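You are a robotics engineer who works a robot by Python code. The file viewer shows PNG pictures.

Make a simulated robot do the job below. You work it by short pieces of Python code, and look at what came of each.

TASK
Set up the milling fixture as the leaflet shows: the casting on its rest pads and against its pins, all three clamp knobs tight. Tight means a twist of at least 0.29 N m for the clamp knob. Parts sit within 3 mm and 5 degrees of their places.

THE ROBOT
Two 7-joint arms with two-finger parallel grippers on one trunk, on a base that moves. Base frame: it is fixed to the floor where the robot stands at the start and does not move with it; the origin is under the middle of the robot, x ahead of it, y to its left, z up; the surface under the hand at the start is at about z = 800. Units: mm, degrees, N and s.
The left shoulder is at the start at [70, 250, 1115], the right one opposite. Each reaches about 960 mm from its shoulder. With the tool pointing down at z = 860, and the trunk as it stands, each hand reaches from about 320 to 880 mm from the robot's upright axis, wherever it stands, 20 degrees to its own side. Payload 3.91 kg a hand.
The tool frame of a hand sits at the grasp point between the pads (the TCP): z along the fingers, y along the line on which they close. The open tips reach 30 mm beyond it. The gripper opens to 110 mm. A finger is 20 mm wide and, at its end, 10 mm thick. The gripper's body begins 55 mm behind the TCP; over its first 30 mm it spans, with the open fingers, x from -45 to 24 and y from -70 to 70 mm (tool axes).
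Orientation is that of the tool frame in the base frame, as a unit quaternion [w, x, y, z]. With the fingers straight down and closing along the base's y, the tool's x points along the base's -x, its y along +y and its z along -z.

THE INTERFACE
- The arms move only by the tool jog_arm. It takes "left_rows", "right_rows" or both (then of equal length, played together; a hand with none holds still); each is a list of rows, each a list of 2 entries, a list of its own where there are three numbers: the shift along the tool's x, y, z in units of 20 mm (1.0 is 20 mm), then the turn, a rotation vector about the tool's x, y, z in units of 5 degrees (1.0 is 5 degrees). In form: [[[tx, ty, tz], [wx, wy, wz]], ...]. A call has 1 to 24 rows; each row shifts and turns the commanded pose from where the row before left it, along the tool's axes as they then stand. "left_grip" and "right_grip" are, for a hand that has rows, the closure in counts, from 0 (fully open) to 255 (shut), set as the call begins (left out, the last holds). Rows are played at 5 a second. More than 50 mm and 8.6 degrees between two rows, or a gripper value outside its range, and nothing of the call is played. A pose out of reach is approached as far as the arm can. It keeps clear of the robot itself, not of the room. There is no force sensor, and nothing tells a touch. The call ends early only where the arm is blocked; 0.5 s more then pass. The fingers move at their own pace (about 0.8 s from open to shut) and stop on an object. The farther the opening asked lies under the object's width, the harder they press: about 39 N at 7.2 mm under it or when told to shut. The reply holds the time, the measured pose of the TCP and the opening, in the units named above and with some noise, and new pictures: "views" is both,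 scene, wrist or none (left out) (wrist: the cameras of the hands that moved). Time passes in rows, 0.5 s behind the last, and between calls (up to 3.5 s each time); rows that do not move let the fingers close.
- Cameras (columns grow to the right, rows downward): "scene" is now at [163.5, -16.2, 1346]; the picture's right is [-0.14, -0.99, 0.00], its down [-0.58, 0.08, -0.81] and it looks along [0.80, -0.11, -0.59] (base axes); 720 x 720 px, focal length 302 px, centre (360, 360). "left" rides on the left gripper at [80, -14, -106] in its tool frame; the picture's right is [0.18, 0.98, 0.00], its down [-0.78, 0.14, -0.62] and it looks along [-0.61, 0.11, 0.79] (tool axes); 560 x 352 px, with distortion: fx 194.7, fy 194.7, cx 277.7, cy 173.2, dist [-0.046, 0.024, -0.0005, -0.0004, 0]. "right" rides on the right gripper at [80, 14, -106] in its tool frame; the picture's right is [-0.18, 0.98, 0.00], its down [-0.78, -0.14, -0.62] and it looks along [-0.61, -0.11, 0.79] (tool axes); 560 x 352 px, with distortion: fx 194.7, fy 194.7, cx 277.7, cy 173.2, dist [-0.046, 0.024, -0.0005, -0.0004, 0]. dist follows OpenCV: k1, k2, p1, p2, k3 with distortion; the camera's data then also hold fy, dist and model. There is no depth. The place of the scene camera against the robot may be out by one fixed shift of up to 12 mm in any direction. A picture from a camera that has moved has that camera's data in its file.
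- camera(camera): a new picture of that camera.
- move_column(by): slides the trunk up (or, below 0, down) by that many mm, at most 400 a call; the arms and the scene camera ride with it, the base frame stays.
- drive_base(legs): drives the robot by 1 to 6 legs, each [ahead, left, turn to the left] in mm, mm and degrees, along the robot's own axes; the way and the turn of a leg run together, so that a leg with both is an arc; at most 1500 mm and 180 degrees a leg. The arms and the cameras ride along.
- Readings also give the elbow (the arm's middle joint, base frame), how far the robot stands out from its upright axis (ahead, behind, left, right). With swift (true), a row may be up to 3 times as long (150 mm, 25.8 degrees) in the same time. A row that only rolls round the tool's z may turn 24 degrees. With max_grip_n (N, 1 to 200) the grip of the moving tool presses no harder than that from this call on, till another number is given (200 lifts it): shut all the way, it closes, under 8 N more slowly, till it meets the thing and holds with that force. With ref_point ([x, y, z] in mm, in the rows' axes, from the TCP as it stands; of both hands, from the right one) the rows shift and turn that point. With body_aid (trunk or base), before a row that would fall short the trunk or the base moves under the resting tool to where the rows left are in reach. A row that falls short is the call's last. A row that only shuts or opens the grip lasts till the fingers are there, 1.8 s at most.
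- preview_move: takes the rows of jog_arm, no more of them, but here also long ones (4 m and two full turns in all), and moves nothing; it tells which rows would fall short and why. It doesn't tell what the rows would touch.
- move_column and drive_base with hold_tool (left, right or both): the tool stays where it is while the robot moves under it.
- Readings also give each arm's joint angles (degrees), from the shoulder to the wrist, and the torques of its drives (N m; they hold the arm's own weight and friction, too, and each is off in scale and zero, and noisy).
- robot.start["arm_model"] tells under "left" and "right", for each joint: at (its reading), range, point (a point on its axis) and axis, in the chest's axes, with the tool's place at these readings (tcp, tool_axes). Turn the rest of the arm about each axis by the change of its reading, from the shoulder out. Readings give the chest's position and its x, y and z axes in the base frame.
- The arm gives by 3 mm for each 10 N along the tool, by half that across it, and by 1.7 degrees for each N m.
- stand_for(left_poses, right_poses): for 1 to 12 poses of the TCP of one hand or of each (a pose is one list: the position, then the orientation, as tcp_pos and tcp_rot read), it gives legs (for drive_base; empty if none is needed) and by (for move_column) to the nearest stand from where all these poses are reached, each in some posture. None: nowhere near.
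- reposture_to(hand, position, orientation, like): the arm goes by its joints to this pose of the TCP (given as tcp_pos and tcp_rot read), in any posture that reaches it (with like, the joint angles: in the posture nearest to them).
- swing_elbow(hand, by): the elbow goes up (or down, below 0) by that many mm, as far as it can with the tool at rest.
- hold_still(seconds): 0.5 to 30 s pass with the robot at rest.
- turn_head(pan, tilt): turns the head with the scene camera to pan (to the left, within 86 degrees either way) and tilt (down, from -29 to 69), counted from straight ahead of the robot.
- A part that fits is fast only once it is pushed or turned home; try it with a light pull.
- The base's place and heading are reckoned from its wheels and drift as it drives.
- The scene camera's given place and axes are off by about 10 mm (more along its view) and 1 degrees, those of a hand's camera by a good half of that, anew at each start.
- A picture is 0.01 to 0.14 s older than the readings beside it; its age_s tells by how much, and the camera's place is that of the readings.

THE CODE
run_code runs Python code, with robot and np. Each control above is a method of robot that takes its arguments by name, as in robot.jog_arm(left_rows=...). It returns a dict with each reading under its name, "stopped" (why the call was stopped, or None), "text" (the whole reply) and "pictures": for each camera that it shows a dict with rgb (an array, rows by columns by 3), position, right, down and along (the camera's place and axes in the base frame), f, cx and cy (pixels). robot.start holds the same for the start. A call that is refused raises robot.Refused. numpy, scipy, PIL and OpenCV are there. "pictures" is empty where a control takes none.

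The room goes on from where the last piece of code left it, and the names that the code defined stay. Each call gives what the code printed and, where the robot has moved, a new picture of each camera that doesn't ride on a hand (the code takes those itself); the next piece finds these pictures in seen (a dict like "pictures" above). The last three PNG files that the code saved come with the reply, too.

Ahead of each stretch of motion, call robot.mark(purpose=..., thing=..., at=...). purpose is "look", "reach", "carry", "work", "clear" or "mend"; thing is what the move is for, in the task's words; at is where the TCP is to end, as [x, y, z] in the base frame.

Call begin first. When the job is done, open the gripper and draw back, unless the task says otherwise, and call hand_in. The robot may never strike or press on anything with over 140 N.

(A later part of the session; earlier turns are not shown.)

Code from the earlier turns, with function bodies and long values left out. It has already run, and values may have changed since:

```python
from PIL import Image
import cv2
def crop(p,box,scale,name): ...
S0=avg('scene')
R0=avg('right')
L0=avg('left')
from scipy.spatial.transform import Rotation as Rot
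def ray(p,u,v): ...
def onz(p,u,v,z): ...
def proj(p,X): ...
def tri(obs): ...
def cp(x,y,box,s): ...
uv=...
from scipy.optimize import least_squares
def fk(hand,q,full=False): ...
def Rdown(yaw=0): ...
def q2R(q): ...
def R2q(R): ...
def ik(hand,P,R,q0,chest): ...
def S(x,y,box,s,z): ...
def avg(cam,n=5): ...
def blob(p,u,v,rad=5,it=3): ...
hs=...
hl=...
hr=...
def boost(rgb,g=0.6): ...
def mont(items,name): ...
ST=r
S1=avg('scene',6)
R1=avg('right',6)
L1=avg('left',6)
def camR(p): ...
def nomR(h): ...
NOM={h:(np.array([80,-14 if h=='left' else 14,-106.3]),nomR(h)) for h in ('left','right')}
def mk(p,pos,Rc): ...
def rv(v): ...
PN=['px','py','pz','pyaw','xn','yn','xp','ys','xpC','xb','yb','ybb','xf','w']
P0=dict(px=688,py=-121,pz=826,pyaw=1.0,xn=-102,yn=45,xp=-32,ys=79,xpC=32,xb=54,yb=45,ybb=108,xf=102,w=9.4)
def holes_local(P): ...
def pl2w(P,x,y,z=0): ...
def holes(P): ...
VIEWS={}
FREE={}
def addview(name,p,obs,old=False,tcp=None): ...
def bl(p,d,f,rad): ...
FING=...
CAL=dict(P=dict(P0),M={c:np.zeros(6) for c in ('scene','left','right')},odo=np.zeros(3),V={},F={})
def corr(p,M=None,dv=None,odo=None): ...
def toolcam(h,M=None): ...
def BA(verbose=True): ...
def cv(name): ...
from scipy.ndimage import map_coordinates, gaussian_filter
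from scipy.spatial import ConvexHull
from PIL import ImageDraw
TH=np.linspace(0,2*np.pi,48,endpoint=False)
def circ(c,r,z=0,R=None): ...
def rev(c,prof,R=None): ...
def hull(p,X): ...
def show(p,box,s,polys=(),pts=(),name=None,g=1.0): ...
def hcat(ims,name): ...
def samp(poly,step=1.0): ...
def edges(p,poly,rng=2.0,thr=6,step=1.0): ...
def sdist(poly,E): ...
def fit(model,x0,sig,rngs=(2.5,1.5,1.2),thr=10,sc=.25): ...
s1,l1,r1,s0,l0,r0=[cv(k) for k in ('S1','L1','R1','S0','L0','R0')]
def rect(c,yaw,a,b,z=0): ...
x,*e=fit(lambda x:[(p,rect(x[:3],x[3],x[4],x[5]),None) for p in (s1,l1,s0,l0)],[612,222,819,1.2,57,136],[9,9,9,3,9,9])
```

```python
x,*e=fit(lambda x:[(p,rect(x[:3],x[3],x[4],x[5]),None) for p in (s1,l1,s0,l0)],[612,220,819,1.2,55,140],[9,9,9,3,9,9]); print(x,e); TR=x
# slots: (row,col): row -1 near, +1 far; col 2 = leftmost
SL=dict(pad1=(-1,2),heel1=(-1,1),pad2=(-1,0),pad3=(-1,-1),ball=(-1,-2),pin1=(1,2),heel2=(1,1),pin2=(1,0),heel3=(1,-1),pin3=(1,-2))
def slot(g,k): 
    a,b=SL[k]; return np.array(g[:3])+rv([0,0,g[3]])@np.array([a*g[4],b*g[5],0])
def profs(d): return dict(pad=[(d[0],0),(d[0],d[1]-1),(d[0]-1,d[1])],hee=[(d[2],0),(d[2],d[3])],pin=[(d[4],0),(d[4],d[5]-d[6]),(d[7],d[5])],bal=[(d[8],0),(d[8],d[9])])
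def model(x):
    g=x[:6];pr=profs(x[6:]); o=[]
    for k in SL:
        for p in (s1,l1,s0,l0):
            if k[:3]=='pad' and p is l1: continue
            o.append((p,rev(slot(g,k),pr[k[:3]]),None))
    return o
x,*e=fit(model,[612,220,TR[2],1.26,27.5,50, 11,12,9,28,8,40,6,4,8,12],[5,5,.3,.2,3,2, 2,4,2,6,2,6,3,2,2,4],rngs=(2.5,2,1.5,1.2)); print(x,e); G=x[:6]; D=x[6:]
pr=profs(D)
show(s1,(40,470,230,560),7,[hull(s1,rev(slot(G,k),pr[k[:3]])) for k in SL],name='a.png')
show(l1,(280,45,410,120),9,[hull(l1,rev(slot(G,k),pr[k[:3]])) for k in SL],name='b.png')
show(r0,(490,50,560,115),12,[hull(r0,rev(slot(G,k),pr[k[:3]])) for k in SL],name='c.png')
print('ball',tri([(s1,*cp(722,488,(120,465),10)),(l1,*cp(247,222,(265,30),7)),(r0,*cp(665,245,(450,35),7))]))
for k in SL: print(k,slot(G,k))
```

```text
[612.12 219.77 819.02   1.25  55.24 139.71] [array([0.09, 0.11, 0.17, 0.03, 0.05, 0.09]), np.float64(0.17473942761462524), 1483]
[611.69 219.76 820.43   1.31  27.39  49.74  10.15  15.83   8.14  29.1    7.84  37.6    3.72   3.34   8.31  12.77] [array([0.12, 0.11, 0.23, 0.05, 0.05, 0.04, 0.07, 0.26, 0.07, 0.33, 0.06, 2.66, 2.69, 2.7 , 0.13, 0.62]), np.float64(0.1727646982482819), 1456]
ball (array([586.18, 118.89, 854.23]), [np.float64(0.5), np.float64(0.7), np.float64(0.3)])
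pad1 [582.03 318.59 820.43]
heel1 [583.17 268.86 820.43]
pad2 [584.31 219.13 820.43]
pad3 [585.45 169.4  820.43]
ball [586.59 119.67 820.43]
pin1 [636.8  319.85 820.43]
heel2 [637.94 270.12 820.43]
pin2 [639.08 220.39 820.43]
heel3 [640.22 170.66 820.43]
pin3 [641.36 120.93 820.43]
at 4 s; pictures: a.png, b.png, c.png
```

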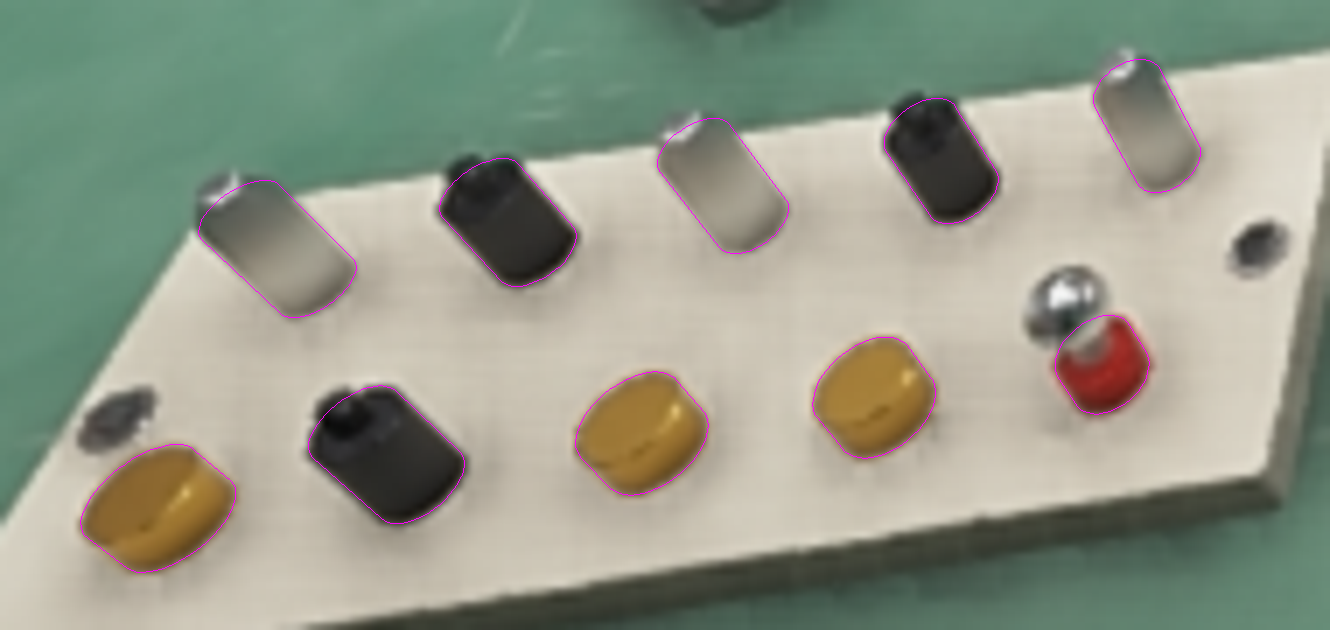

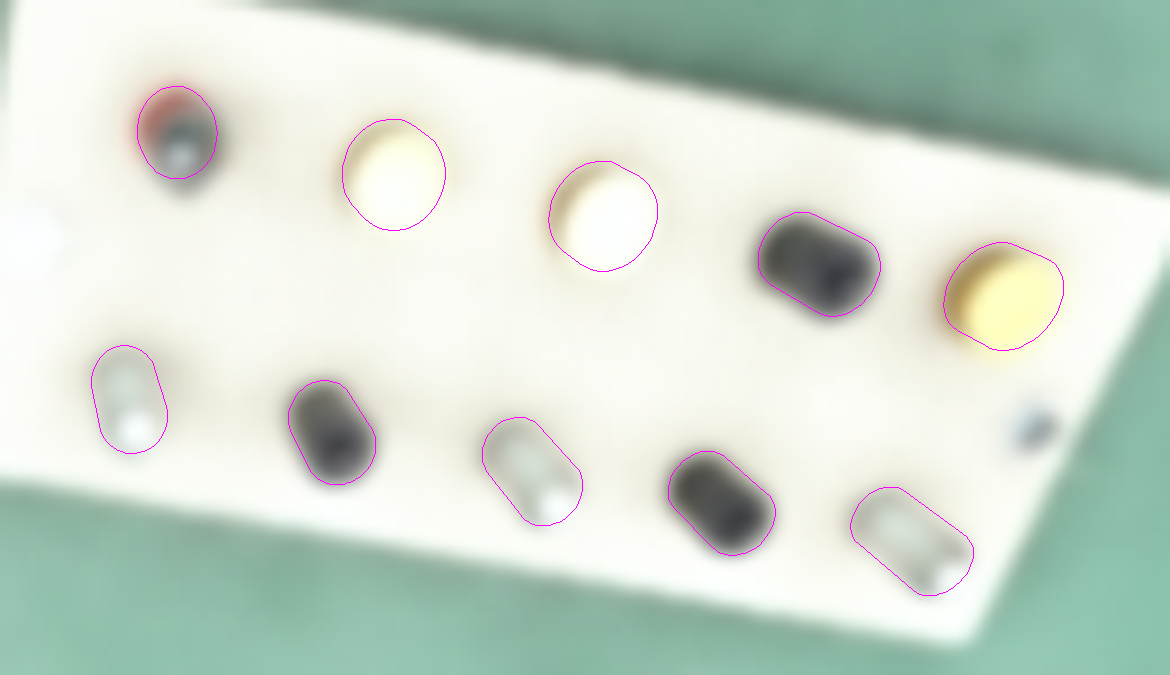

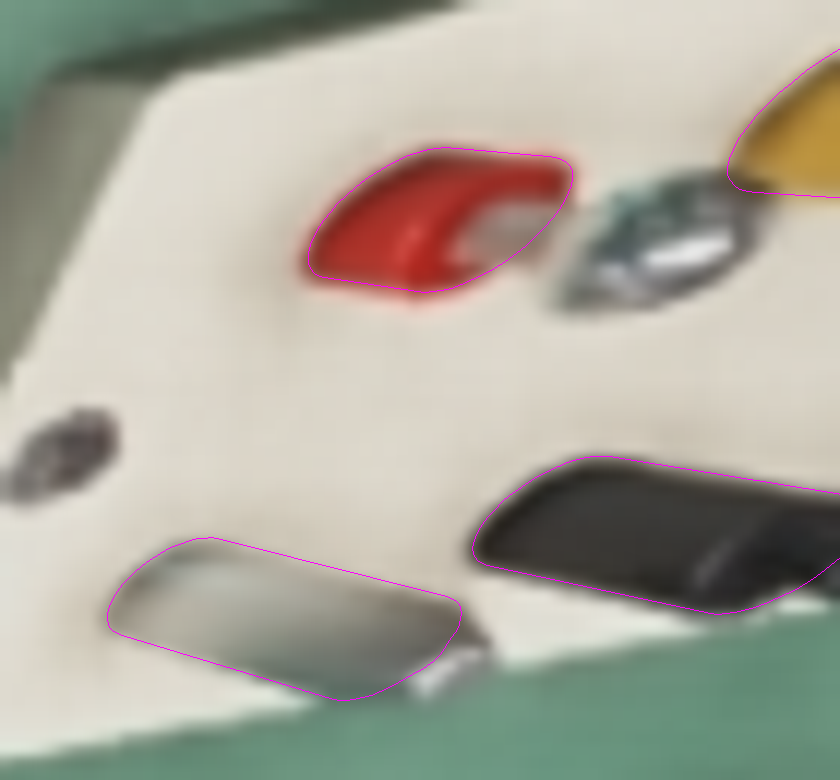

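```python
from scipy.spatial.transform import Slerp
def tcp_from_cam(q):
    h=q['cam']; tc=toolcam(h); Rt=camR(q)@camR(tc).T
    return q['position']-Rt@tc['position'],Rt
CMD={}
for h,q in (('left',l1),('right',r1)):
    CMD[h]=tcp_from_cam(q); print(h,CMD[h][0],np.degrees(Rot.from_matrix(CMD[h][1]@Rdown().T).as_rotvec()))
def cnt(op): return int(round(np.clip(255*(1-op/110.),0,255)))
def plan(P0,R0,wps,vmax=46,acc=16,wmax=8.0,blend=30):
    """wps: list of (P,R or None,speed on the way to it or None). Returns poses, one per row."""
    Ps=[np.array(P0,float)];Rs=[R0];Vs=[]
    for w in wps:
        Ps.append(np.array(w[0],float)); Rs.append(Rs[-1] if len(w)<2 or w[1] is None else w[1]); Vs.append(vmax if len(w)<3 or w[2] is None else w[2])
    n=len(Vs); L=[max(np.linalg.norm(Ps[i+1]-Ps[i]),1e-6) for i in range(n)]
    u=np.linspace(0,n,400*n+1); i=np.minimum(u.astype(int),n-1); fr=u-i
    Pa=np.array(Ps); X=Pa[i]+(Pa[i+1]-Pa[i])*fr[:,None]
    for k in range(1,n):
        b=min(blend,.5*L[k-1],.5*L[k]); ua,ub=k-b/L[k-1],k+b/L[k]; m=(u>=ua)&(u<=ub)
        t=np.where(u[m]<k,.5*(u[m]-ua)/(k-ua),.5+.5*(u[m]-k)/(ub-k))[:,None]
        A=Pa[k]-(Pa[k]-Pa[k-1])*b/L[k-1];C=Pa[k]+(Pa[k+1]-Pa[k])*b/L[k]
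        X[m]=(1-t)**2*A+2*t*(1-t)*Pa[k]+t*t*C
    sl=Slerp(np.arange(n+1),Rot.from_matrix(np.array(Rs))); Q=sl(u)
    dp=np.linalg.norm(np.diff(X,axis=0),axis=1); da=np.degrees((Q[:-1].inv()*Q[1:]).magnitude())
    ds=np.maximum(np.maximum(dp,da*vmax/wmax),1e-9); vl=np.array(Vs,float)[i]; v=vl.copy(); v[0]=v[-1]=0
    for k in range(1,len(v)): v[k]=min(v[k],np.sqrt(v[k-1]**2+2*acc*ds[k-1]))
    for k in range(len(v)-2,-1,-1): v[k]=min(v[k],np.sqrt(v[k+1]**2+2*acc*ds[k]))
    T=np.r_[0,np.cumsum(2*ds/(v[1:]+v[:-1]))]; N=max(1,int(np.ceil(T[-1]-1e-6)))
    uu=np.interp(np.linspace(0,T[-1],N+1)[1:],T,u)
    return [(np.array([np.interp(a,u,X[:,c]) for c in range(3)]),sl(min(a,n)).as_matrix()) for a in uu]
def torows(P,R,poses):
    rows=[]
    for Pn,Rn in poses:
        rows.append([(R.T@(Pn-P)/20).round(5).tolist(),(np.degrees(Rot.from_matrix(R.T@Rn).as_rotvec())/5).round(5).tolist()]); P,R=Pn,Rn
    return rows
LOG=[]
def play(h,poses,op=None,quiet=False,**kw):
    global ST
    for a in range(0,len(poses),24):
        ch=poses[a:a+24]; args={h+'_rows':torows(*CMD[h],ch)}
        if op is not None: args[h+'_grip']=cnt(op)
        r=robot.jog_arm(**args,**kw); ST=r; CMD[h]=ch[-1]
        e=np.array(r[h+'_tcp_pos'])-CMD[h][0]; er=np.degrees(Rot.from_matrix(q2R(r[h+'_tcp_rot'])@CMD[h][1].T).as_rotvec())
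        LOG.append((h,CMD[h],r))
        if not quiet: print(f"t={r['t']} {h} rows={len(ch)} cmd={CMD[h][0].round(1)} read-cmd={e.round(1)} rot={er.round(1)} op={r[h+'_opening']} q={np.round(r[h+'_joint angles']).astype(int).tolist()} tq={r[h+'_joint torques']}")
        if r['stopped']: print('STOPPED',r['stopped'],r['text']); raise RuntimeError('stopped')
    return r
def move(h,wps,op=None,pk={},**kw): return play(h,plan(*CMD[h],wps,**pk),op,**kw)
def grip(h,op,**kw): return play(h,[CMD[h]],op,**kw)
RD=Rdown(0)
robot.mark(purpose='reach',thing='rest pad',at=[585.5,169.4,853.5])
c=slot(G,'pad3')
move('left',[([c[0],c[1],980],RD),([c[0],c[1],900],RD)],op=34)
L2=avg('left'); l2=corr(L2)
print(tcp_from_cam(l2)[0])
show(l2,(0,0,560,260),2.5,[hull(l2,rev(slot(G,k),pr[k[:3]])) for k in SL],name='a.png')
```

```text
left [ 615.09   79.69 1169.34] [0.04 0.16 0.1 ]
right [ 671.6  -425.3  1112.44] [0.05 0.09 0.07]
t=7.1 left rows=10 cmd=[585.4 169.4 900. ] read-cmd=[-1.2  0.7  0.7] rot=[ 0.2 -0.2  0.1] op=34.6 q=[88, 64, -92, 130, -93, 88, -114] tq=[23.5, 1.06, 7.29, 0.52, 0.11, 0.04, 0.1]
[584.11 168.65 899.77]
at 7 s; pictures: scene, a.png
```

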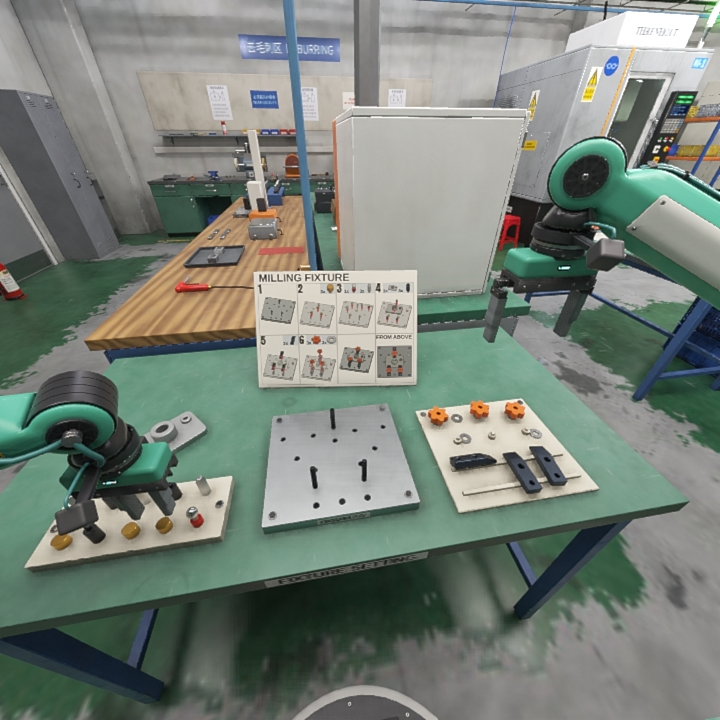

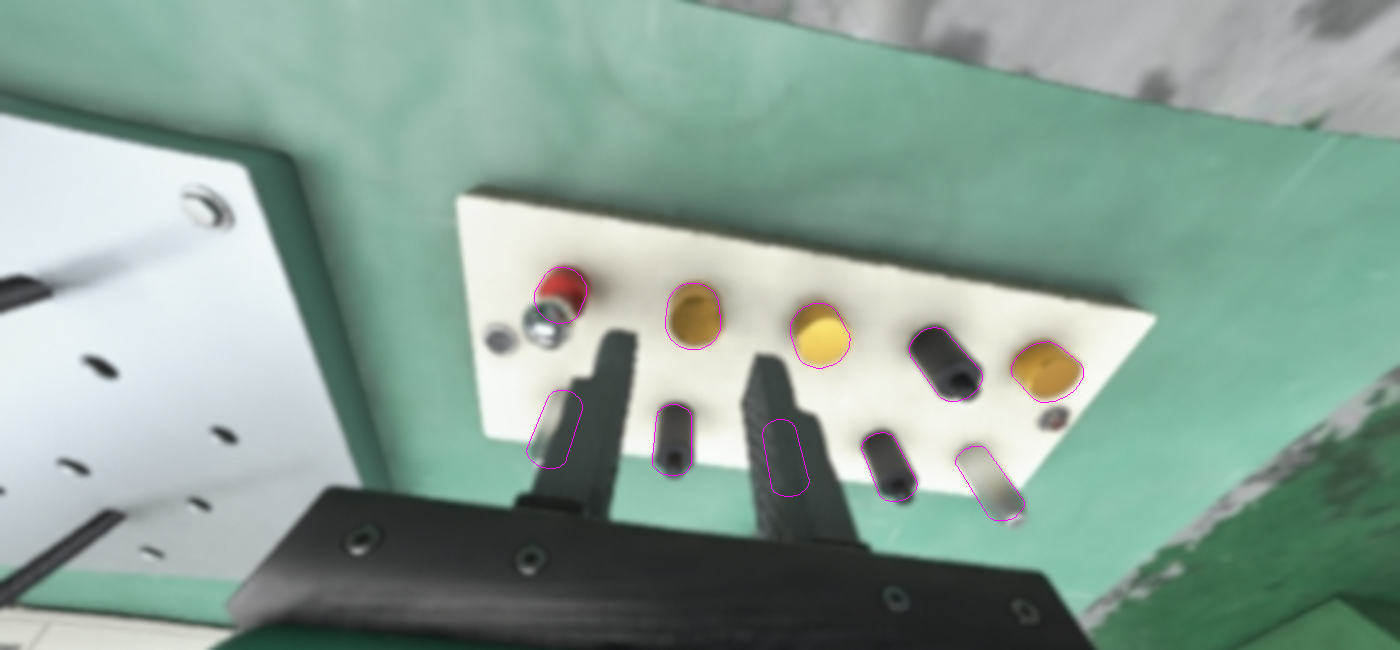

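```python
def box(x0,x1,y0,y1,z0,z1): return np.array([[x,y,z] for x in (x0,x1) for y in (y0,y1) for z in (z0,z1)],float)
def gmask(h,op,held=()):
    tc=toolcam(h); m=np.zeros((352,560),np.uint8); B=[]
    for s in (-1,1):
        B+=[box(-10,10,s*op/2,s*(op/2+10),0,30),box(-10,10,s*op/2,s*(op/2+19),-55,3),box(-15,15,s*op/2,s*(op/2+22),-60,-45)]
    B+=list(held)
    for b in B: cv2.fillConvexPoly(m,np.round(hull(tc,b)).astype(np.int32),1)
    e=proj(tc,np.array([[12,-62,-55],[12,62,-55]])); 
    a,b=e; cv2.fillConvexPoly(m,np.array([a,b,[b[0]+120,b[1]+100],[b[0]+120,352],[a[0]-120,352],[a[0]-120,a[1]+100]]).round().astype(np.int32),1)
    m=cv2.dilate(m,np.ones((7,7),np.uint8))
    return m
def mfn(m): return lambda E: m[np.clip(E[:,1].round().astype(int),0,m.shape[0]-1),np.clip(E[:,0].round().astype(int),0,m.shape[1]-1)]==0
m=gmask('left',34.6)
q=dict(l2); q['rgb']=(l2['rgb']*(1-.3*m[...,None])).astype(np.uint8)
show(q,(0,0,560,352),2,name='a.png')
tc=toolcam('left'); w=CAL['P']['w']
show(l2,(205,100,345,200),9,[hull(l2,rev(slot(G,k),pr[k[:3]])) for k in SL],pts=proj(tc,np.array([[sx*w,sy*17.3,30] for sx in (-1,1) for sy in (-1,1)])),name='b.png',g=.8)
show(l2,(330,110,440,220),10,[hull(l2,rev(slot(G,k),pr[k[:3]])) for k in SL],name='c.png',g=.8)
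```

```text
at 7 s; pictures: a.png, b.png, c.png
```

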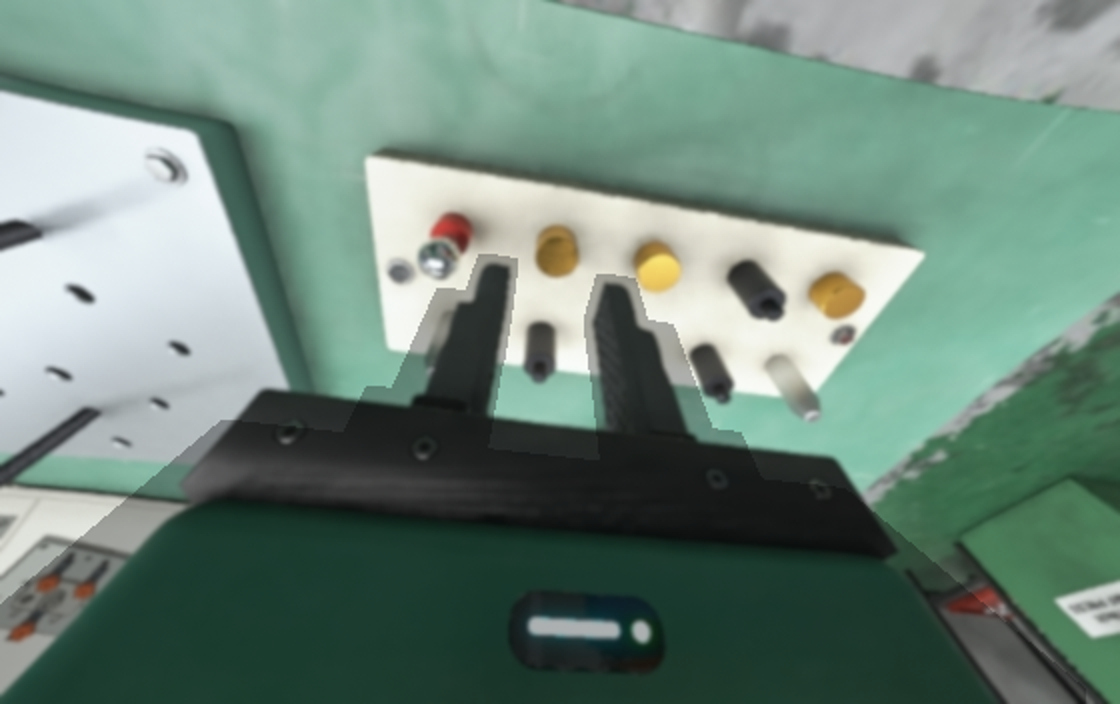

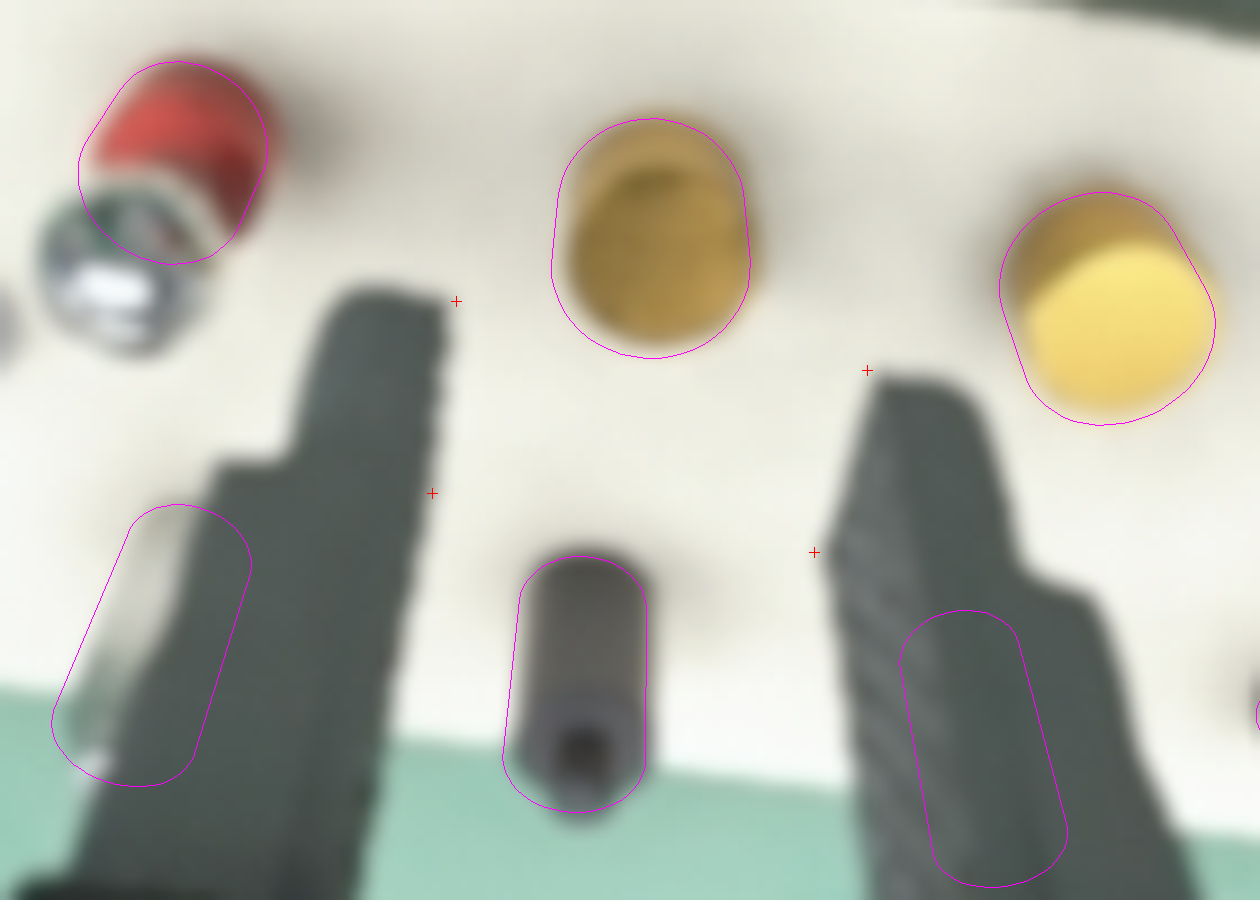

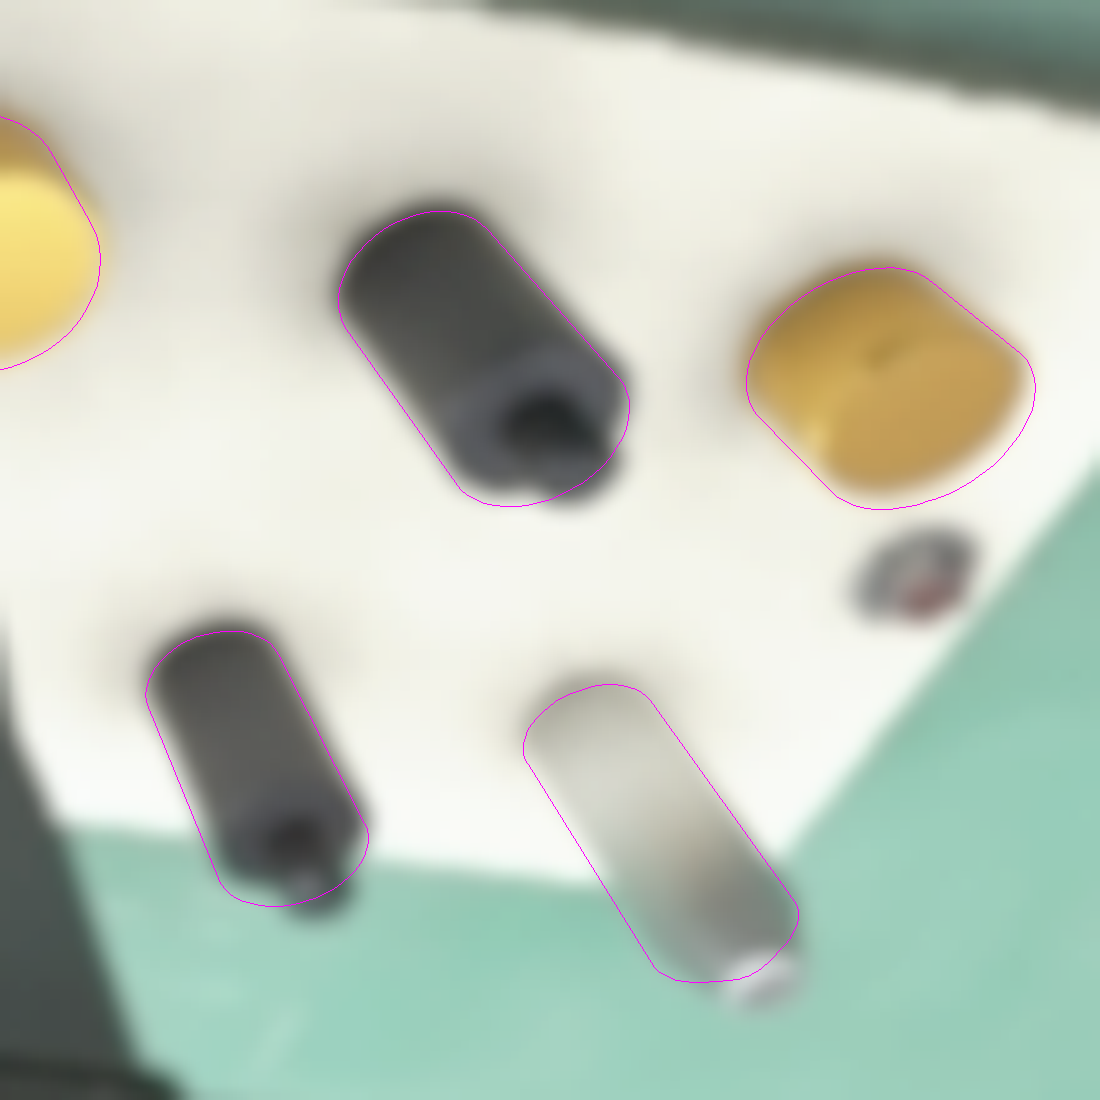

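```python
def gmask(h,op,held=()):
    tc=toolcam(h); m=np.zeros((352,560),np.uint8); B=[]
    for s in (-1,1):
        B+=[box(-10,10,s*op/2,s*(op/2+10),0,30),box(-10,10,s*op/2,s*(op/2+17),-55,0),box(-14,14,s*op/2,s*(op/2+20),-55,-50)]
    B+=list(held)
    for b in B: cv2.fillConvexPoly(m,np.round(hull(tc,b)).astype(np.int32),1)
    poly={'left':[(130,193),(418,225),(450,278),(510,352),(0,352),(0,335),(88,245)],'right':[(135,232),(408,200),(442,250),(520,352),(60,352),(115,278)]}[h]
    cv2.fillPoly(m,[np.array(poly,np.int32)],1)
    return cv2.dilate(m,np.ones((7,7),np.uint8))
def dpose(q,d):
    # small pose change about the TCP
    c=tcp_from_cam(q)[0] if q['cam']!='scene' else q['position']
    Rr=rv(d[3:6]); return mk(q,c+d[:3]+Rr@(q['position']-c),Rr@camR(q))
def prep(p):
    edges(p,np.array([[10,10],[20,10],[20,20.]])); return p
prep(L2); l2=corr(L2); m2=mfn(gmask('left',34.6))
def profs(d): return dict(pad=[(d[0],0),(d[0],d[1]-1),(d[0]-1,d[1])],hee=[(d[2],0),(d[2],d[3])],pin=[(d[4],0),(d[4],d[5]-d[6]),(d[7],d[5])],bal=[(d[8],0),(d[8],d[9])])
def model(x):
    g=x[:6];pr=profs(x[6:16]); o=[]; q=dpose(l2,x[16:22])
    for k in SL:
        for p in (s1,q,r0):
            if p is r0 and k not in('ball','pin3'): continue
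            o.append((p,rev(slot(g,k),pr[k[:3]]),m2 if p is q else None))
    for p in (s1,q,l1): o.append((p,rect(g[:3],g[3],x[22],x[23]),m2 if p is q else None))
    for k in ('sL','pL','bLL','sR','bL','pC'): o.append((q,circ(holes(CAL['P'])[k],x[24]),m2))
    return o
import time; t0=time.time()
x,*e=fit(model,[611.7,219.8,819.5,1.3,27.4,49.75, 10,15,8,28,8,41,6,4,8,13, 0,0,0,0,0,0, 55,139.7,5],[2,2,1,.2,1,1, 1,4,1,4,1,4,3,2,1,4, 1,1,1,.15,.15,.15, 1,1,1],rngs=(2,1.2)); print(x,e,time.time()-t0)
G=x[:6];D=x[6:16];pr=profs(D); q=dpose(l2,x[16:22]); print(tcp_from_cam(q)[0],slot(G,'pad3'))
show(q,(0,60,480,240),3,[hull(p,X) for p,X,m in model(x) if p['cam']=='left' and p is not l1],name='a.png')
```

```text
[612.16 220.21 818.79   1.29  27.37  49.86  10.08  16.7    8.2   30.09   7.71  40.59   4.62   5.8    8.25  14.75   0.61  -1.     1.77   0.21   0.1    0.1
  55.32 139.68   5.3 ] [array([0.09, 0.11, 0.17, 0.02, 0.04, 0.03, 0.05, 0.17, 0.04, 0.21, 0.05, 0.53, 0.71, 0.42, 0.09, 0.33, 0.12, 0.14, 0.13, 0.03, 0.08, 0.03, 0.04, 0.09, 0.14]), np.float64(0.16634178269548067), 2751] 14.168065547943115
[584.72 167.65 901.54] [585.92 169.75 818.79]
at 7 s; pictures: a.png
```

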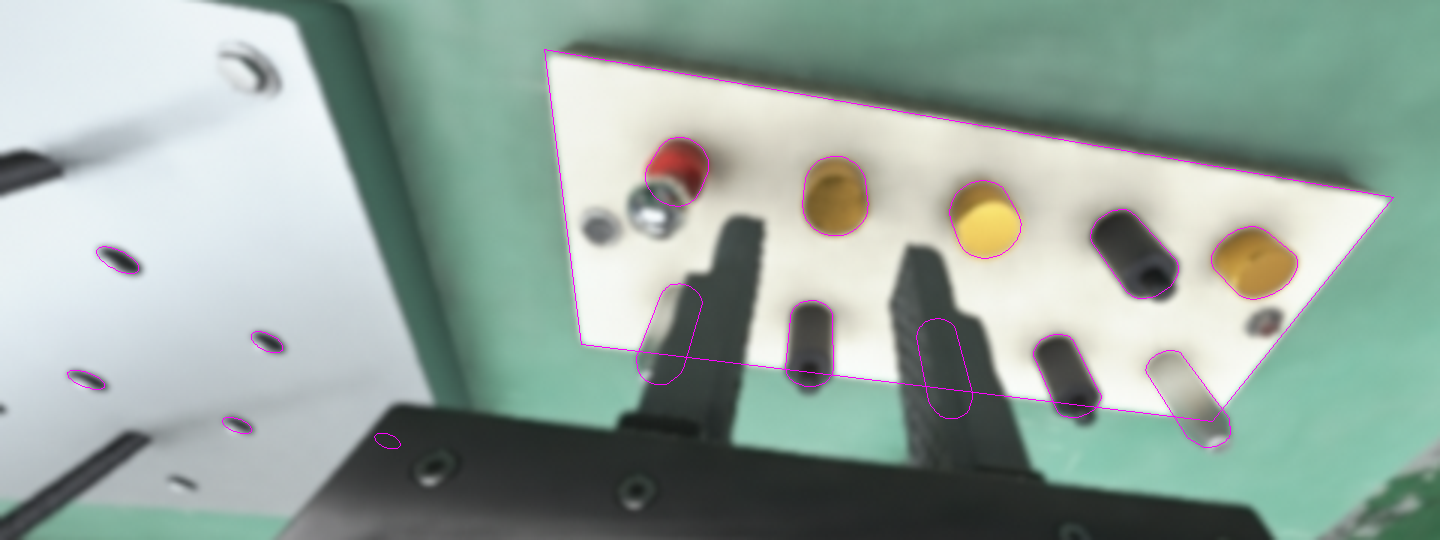

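```python
def shiftfit(p,X,m=None,rngs=(2.5,1.5,1.2),thr=10):
    P=hull(p,X); s=np.zeros(3); n0=len(samp(P)[0])
    for rng in rngs:
        E,g=edges(p,P+s[:2],rng,thr)
        if m is not None and len(E): E=E[m(E)]
        if len(E)<0.6*n0: return None
        r=least_squares(lambda s:np.r_[(sdist(P+s[:2],E)-s[2])/.4,s[2]/.3],s,loss='cauchy',f_scale=.8); s=r.x
    return s
HM=dict(pad=8.3,hee=15,pin=19,bal=7.3)
for k,v in dict(tx=G[0],ty=G[1],tz=G[2],tyaw=G[3],ga=G[4],gb=G[5],g=0.6).items():
    CAL['P'][k]=v
    if k not in PN: PN.append(k)
def Gof(P): return np.array([P[k] for k in ('tx','ty','tz','tyaw','ga','gb')])
_holes=lambda P:{k:pl2w(P,*v) for k,v in holes_local(P).items()}
def holes(P):
    H=_holes(P); c,s=np.cos(np.radians(P['tyaw'])),np.sin(np.radians(P['tyaw']))
    for k,(a,b) in SL.items():
        a,b=a*P['ga'],b*P['gb']; X=np.array([P['tx']+c*a-s*b,P['ty']+s*a+c*b,P['tz']])
        H[k]=X+[0,0,HM[k[:3]]]; H['t'+k]=X
    return H
def vobs(q,parts=(),hl=(),m=None,sp=.25,sh=.15):
    H=holes(CAL['P']); o={}
    for k in parts:
        s=shiftfit(q,rev(H['t'+k],pr[k[:3]]),m)
        if s is not None: o[k]=(*(proj(q,H[k])[0]+s[:2]),sp*(1.6 if k[:3] in('pin','bal') else 1))
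    for k in hl:
        s=shiftfit(q,circ(H[k],5.2),m)
        if s is not None: o[k]=(*(proj(q,H[k])[0]+s[:2]),sh)
    return o
for v,qq in (('S1',s1),('S0',s0),('L0',l0)): VIEWS[v]['obs'].update(vobs(qq,SL))
VIEWS['L1']['obs'].update(vobs(l1,[k for k in SL if k[:3] in('hee','pin')]))
VIEWS['R0']['obs'].update(vobs(r0,['ball','pin3']))
addview('L2',L2,vobs(q,SL,['sL','pL','pC','bL'],m2,sh=.3),tcp=ST['left_tcp_pos'])
FING+=[('left',34.6,1,-1,*cp(447,300,(205,100),9)),('left',34.6,1,1,*cp(877,373,(205,100),9)),('left',34.6,-1,1,*cp(824,552,(205,100),9))]
import inspect
def BA(verbose=True):
    vn=list(VIEWS); fn=list(FREE); cams=['scene','left','right']
    x0=np.r_[[CAL['P'][k] for k in PN],*[CAL['M'][c] for c in cams],CAL['odo'],*[CAL['V'].get(v,np.zeros(6)) for v in vn],*[CAL['F'].get(k,FREE[k]) for k in fn]]
    def un(x):
        i=len(PN); P=dict(zip(PN,x[:i])); M={c:x[i+6*j:i+6*j+6] for j,c in enumerate(cams)}; i+=18
        odo=x[i:i+3]; i+=3; V={v:x[i+6*j:i+6*j+6] for j,v in enumerate(vn)}; i+=6*len(vn)
        F={k:x[i+3*j:i+3*j+3] for j,k in enumerate(fn)}
        return P,M,odo,V,F
    def f(x,rep=False):
        P,M,odo,V,F=un(x); H=holes(P); H.update(F); res=[]
        for v in vn:
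            w=VIEWS[v]; q=corr(w['p'],M[w['p']['cam']],V[v],odo if w['old'] else None)
            ks=list(w['obs']); o=np.array([w['obs'][k] for k in ks])
            e=proj(q,np.array([H[k] for k in ks]))-o[:,:2]
            if rep: print(v,len(ks),'rms %.2f'%np.sqrt((e**2).mean()),'max',ks[np.abs(e).max(1).argmax()],np.abs(e).max().round(2),V[v].round(2))
            res.append((e/o[:,2:3]).ravel())
            res.append(V[v]/np.array([.7,.7,.7,.12,.12,.12]))
            if w['tcp'] is not None:
                t,Rn=NOM[w['p']['cam']]; Rt=rv(V[v][3:])@camR(w['p'])@Rn.T
                res.append((w['p']['position']+V[v][:3]-Rt@t-np.array(w['tcp']))/.7)
        tc={h:toolcam(h,M[h]) for h in ('left','right')}
        for h,op,sx,sy,u,v in FING:
            e=proj(tc[h],np.array([sx*P['w'],sy*(op/2+P['g']),30]))[0]-[u,v]; res.append(e/.35)
            if rep==2: print(h,op,sx,sy,e.round(2),end='; ')
        res.append(M['scene']/[7,7,9,.7,.7,.7])
        for h in ('left','right'): res.append(M[h]/[3.5,3.5,5,.5,.5,.5])
        res.append(odo/[4,4,.4]); res.append([(P['w']-9.5)/.7,P['g']/1,(P['tyaw']-P['pyaw'])/.1])
        return np.concatenate(res)
    r=least_squares(f,x0,loss='soft_l1',f_scale=2,x_scale='jac')
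    CAL['P'],CAL['M'],CAL['odo'],CAL['V'],CAL['F']=un(r.x)
    sd=np.sqrt(np.diag(np.linalg.pinv(r.jac.T@r.jac)))
    if verbose:
        f(r.x,verbose); print()
        print({k:(round(float(v),2),round(float(s),2)) for (k,v),s in zip(CAL['P'].items(),sd)})
        print(CAL['M'],CAL['odo']); print(sd[len(PN):len(PN)+18])
        for k in fn: print(k,CAL['F'][k].round(1),end='; ')
BA(2)
P_,R_=tcp_from_cam(cv('L2')); print(P_,np.degrees(Rot.from_matrix(R_@RD.T).as_rotvec()),holes(CAL['P'])['tpad3'],CMD['left'][0])
print(tcp_from_cam(cv('L1'))[0])
```

```text
S1 20 rms 0.07 max ball 0.19 [ 0.02  0.01 -0.04  0.03 -0.01 -0.02]
L1 18 rms 0.16 max pin3 0.7 [ 0.16  0.31 -0.92  0.04  0.09  0.  ]
R1 10 rms 0.07 max pC 0.18 [-0.17 -0.46 -0.11  0.04 -0.   -0.09]
S0 19 rms 0.08 max heel3 0.2 [-0.08  0.02 -0.04 -0.03  0.01  0.02]
R0 10 rms 0.07 max pin3 0.12 [-0.23  0.07  0.03 -0.02 -0.01  0.02]
L0 18 rms 0.11 max ball 0.48 [ 0.09  0.75 -0.01 -0.02 -0.08  0.04]
L2 12 rms 0.24 max pC 0.88 [ 0.23  0.24  0.56  0.06 -0.03  0.04]
right 110 1 -1 [-0.19  0.09]; right 110 -1 -1 [0.16 0.1 ]; right 110 1 1 [0.04 0.2 ]; right 110 -1 1 [ 0.04 -0.58]; left 110.2 1 -1 [-0.04  0.13]; left 110.2 -1 -1 [ 0.08 -0.18]; left 110.2 1 1 [ 0.09 -0.24]; left 110.2 -1 1 [-0.23  0.3 ]; left 34.6 1 -1 [0.08 0.04]; left 34.6 1 1 [-0.   -0.13]; left 34.6 -1 1 [-0.05  0.11]; 
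{'px': (688.56, 0.77), 'py': (-116.68, 0.45), 'pz': (824.63, 1.04), 'pyaw': (1.27, 0.09), 'xn': (-101.82, 0.21), 'yn': (44.92, 0.09), 'xp': (-31.84, 0.16), 'ys': (78.48, 0.14), 'xpC': (32.77, 0.22), 'xb': (53.58, 0.16), 'yb': (44.84, 0.12), 'ybb': (107.88, 0.17), 'xf': (101.86, 0.39), 'w': (9.58, 0.11), 'tx': (610.7, 0.72), 'ty': (221.32, 0.6), 'tz': (820.54, 1.05), 'tyaw': (1.3, 0.11), 'ga': (27.48, 0.1), 'gb': (49.93, 0.13), 'g': (1.17, 0.24)}
{'scene': array([-2.37, 14.05, -2.09,  0.15, -0.11, -0.  ]), 'left': array([-0.12, -0.  ,  3.66, -0.16,  0.31, -0.11]), 'right': array([ 1.08, -3.52, -2.97, -0.13,  0.31,  0.03])} [ 1.05  0.11 -0.03]
[1.37 1.52 1.04 0.14 0.14 0.11 0.31 0.38 0.84 0.13 0.1  0.09 0.38 0.43 0.8  0.14 0.11 0.09]
[584.38 169.05 900.38] [ 0.18 -0.27  0.2 ] [584.36 170.79 820.54] [585.45 169.4  900.  ]
[ 614.91   79.97 1169.25]
at 7 s; pictures: none, as the robot has not moved
```

```python
OFF={'left':CMD['left'][0]-P_,'right':np.zeros(3)}
H=holes(CAL['P'])
tgt=H['tpad3']+[0,0,35]+OFF['left']
move('left',[(tgt+[0,0,22],RD),(tgt,RD,14)],op=34)
grip('left',0)
L3=prep(avg('left')); l3=corr(L3)
print(tcp_from_cam(l3)[0])
show(l3,(205,100,345,200),9,[hull(l3,rev(H['t'+k],pr[k[:3]])) for k in SL],name='b.png',g=.8)
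```

```text
t=8.3 left rows=4 cmd=[585.4 171.1 855.2] read-cmd=[-2.1  1.   1. ] rot=[ 0.2 -0.2  0.1] op=34.6 q=[84, 64, -94, 129, -99, 84, -114] tq=[22.81, 2.07, 7.27, 1.23, 0.09, -0.01, 0.03]
t=8.9 left rows=1 cmd=[585.4 171.1 855.2] read-cmd=[-2.9  0.4 -1.1] rot=[ 0.2 -0.1  0.1] op=19.6 q=[84, 63, -94, 129, -99, 84, -114] tq=[23.02, 1.26, 7.34, 1.39, 0.11, 0.01, 0.07]
[582.98 171.44 856.1 ]
at 9 s; pictures: scene, b.png
```

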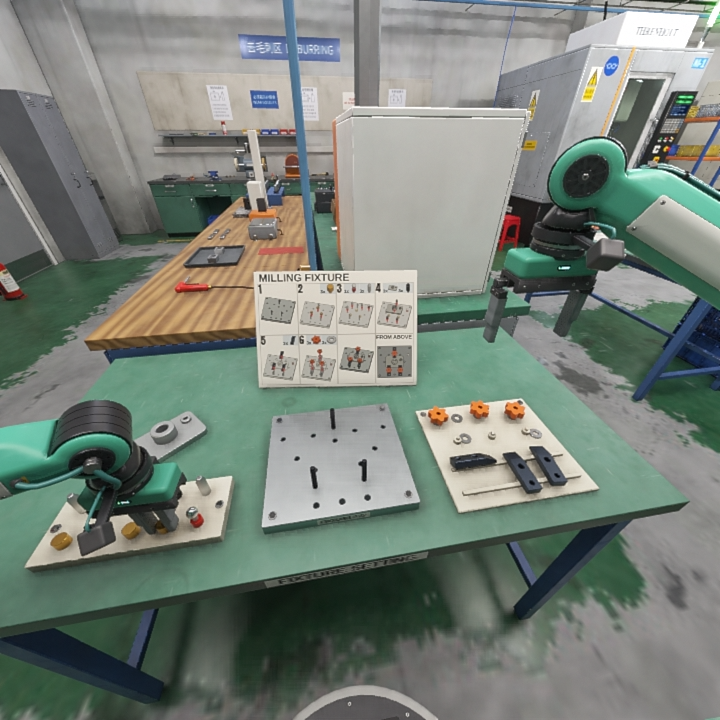

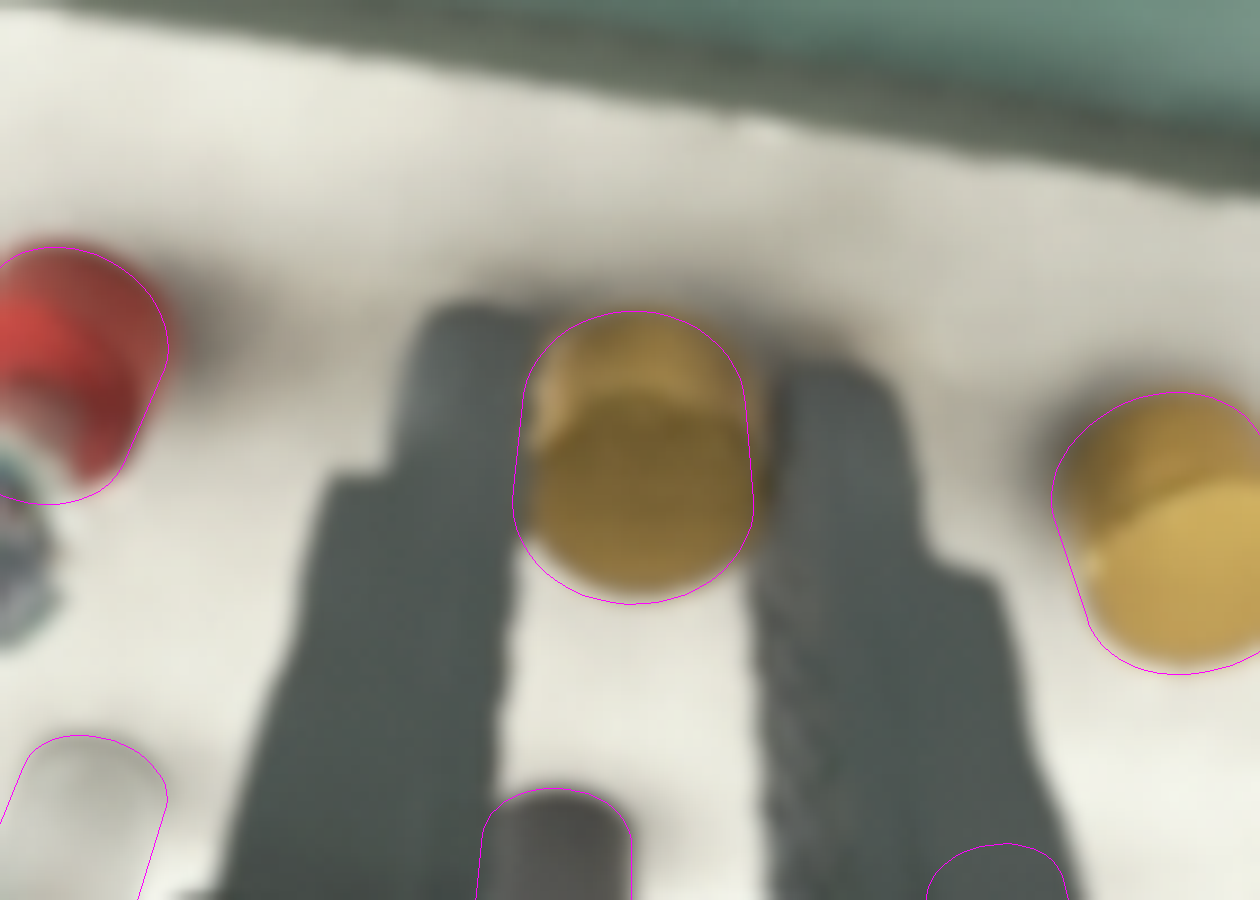

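```python
INTRAY=set(SL); EMPTY=set(_holes(CAL['P']))
def locate(p,op,held=(),parts=None,hls=None,extra=None,verbose=True,q0=None):
    """refine the picture's pose on the fixed things that it shows"""
    prep(p); q=corr(p) if q0 is None else q0; m=mfn(gmask(p['cam'],op,held)) if p['cam']!='scene' else None; H=holes(CAL['P'])
    if extra: H.update(extra)
    for it in range(2):
        o={}
        def vis(k):
            d=H[k]-q['position']; 
            if d@q['along']<30: return False
            u=proj(q,H[k])[0]; return 8<u[0]<q['rgb'].shape[1]-8 and 8<u[1]<q['rgb'].shape[0]-8 and (p['cam']=='scene' or np.linalg.norm(d[:2])<1.15*abs(d[2])+30)
        ps=[k for k in (INTRAY if parts is None else parts) if vis(k)]; hl=[k for k in (EMPTY if hls is None else hls) if vis(k)]
        o=vobs(q,ps,hl,m)
        o.update({k:(*uv,.15) for k in hl if False})
        ks=list(o); O=np.array([o[k] for k in ks]); X=np.array([H[k] for k in ks]); qq=corr(p)
        r=least_squares(lambda d:np.r_[((proj(dpose(qq,d),X)-O[:,:2])/O[:,2:]).ravel(),d/[.9,.9,.9,.12,.12,.12]],np.zeros(6),loss='cauchy',f_scale=2)
        q=dpose(qq,r.x)
    e=proj(q,X)-O[:,:2]
    if verbose: print('locate',{k:round(float(np.hypot(*a)),2) for k,a in zip(ks,e)},'d',r.x,'sd',np.sqrt(np.diag(np.linalg.inv(r.jac.T@r.jac)))[:3])
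    q['obs']=o
    return q
q3=locate(L3,19.6,parts=INTRAY-{'pad3'},hls=[])
P_,R_=tcp_from_cam(q3); H=holes(CAL['P'])
inh=R_.T@(H['tpad3']-P_); print('tcp',P_,'base of the pad in the tool',inh)
INTRAY.discard('pad3')
robot.mark(purpose='carry',thing='rest pad',at=(H['pC']+[0,0,35]).tolist())
c=CMD['left'][0]; t=H['pC']+OFF['left']+[inh[0],-inh[1],inh[2]]
move('left',[(c+[0,0,22],RD,18),(c+[0,0,72],RD),([t[0],t[1],927],RD),(t+[0,0,24],RD)],op=0,pk=dict(blend=35))
L4=prep(avg('left')); l4=corr(L4)
show(l4,(130,20,430,220),4,[hull(l4,circ(H[k],5.2)) for k in EMPTY],name='a.png',g=.8)
```

```text
locate {'pad2': 0.07, 'ball': 0.04, 'heel1': 0.05} d [ 0.72 -0.31  0.11 -0.01 -0.01 -0.  ] sd [0.23 0.21 0.32]
tcp [583.71 171.13 856.22] base of the pad in the tool [-0.54 -0.49 35.68]
t=12.7 left rows=13 cmd=[ 721.9 -115.1  883.9] read-cmd=[-1.2 -0.1  0.7] rot=[ 0.2 -0.1  0.1] op=19.6 q=[87, 16, -91, 92, -94, 88, -104] tq=[37.37, 0.9, 8.89, 0.57, 0.06, 0.01, 0.1]
at 13 s; pictures: scene, a.png
```

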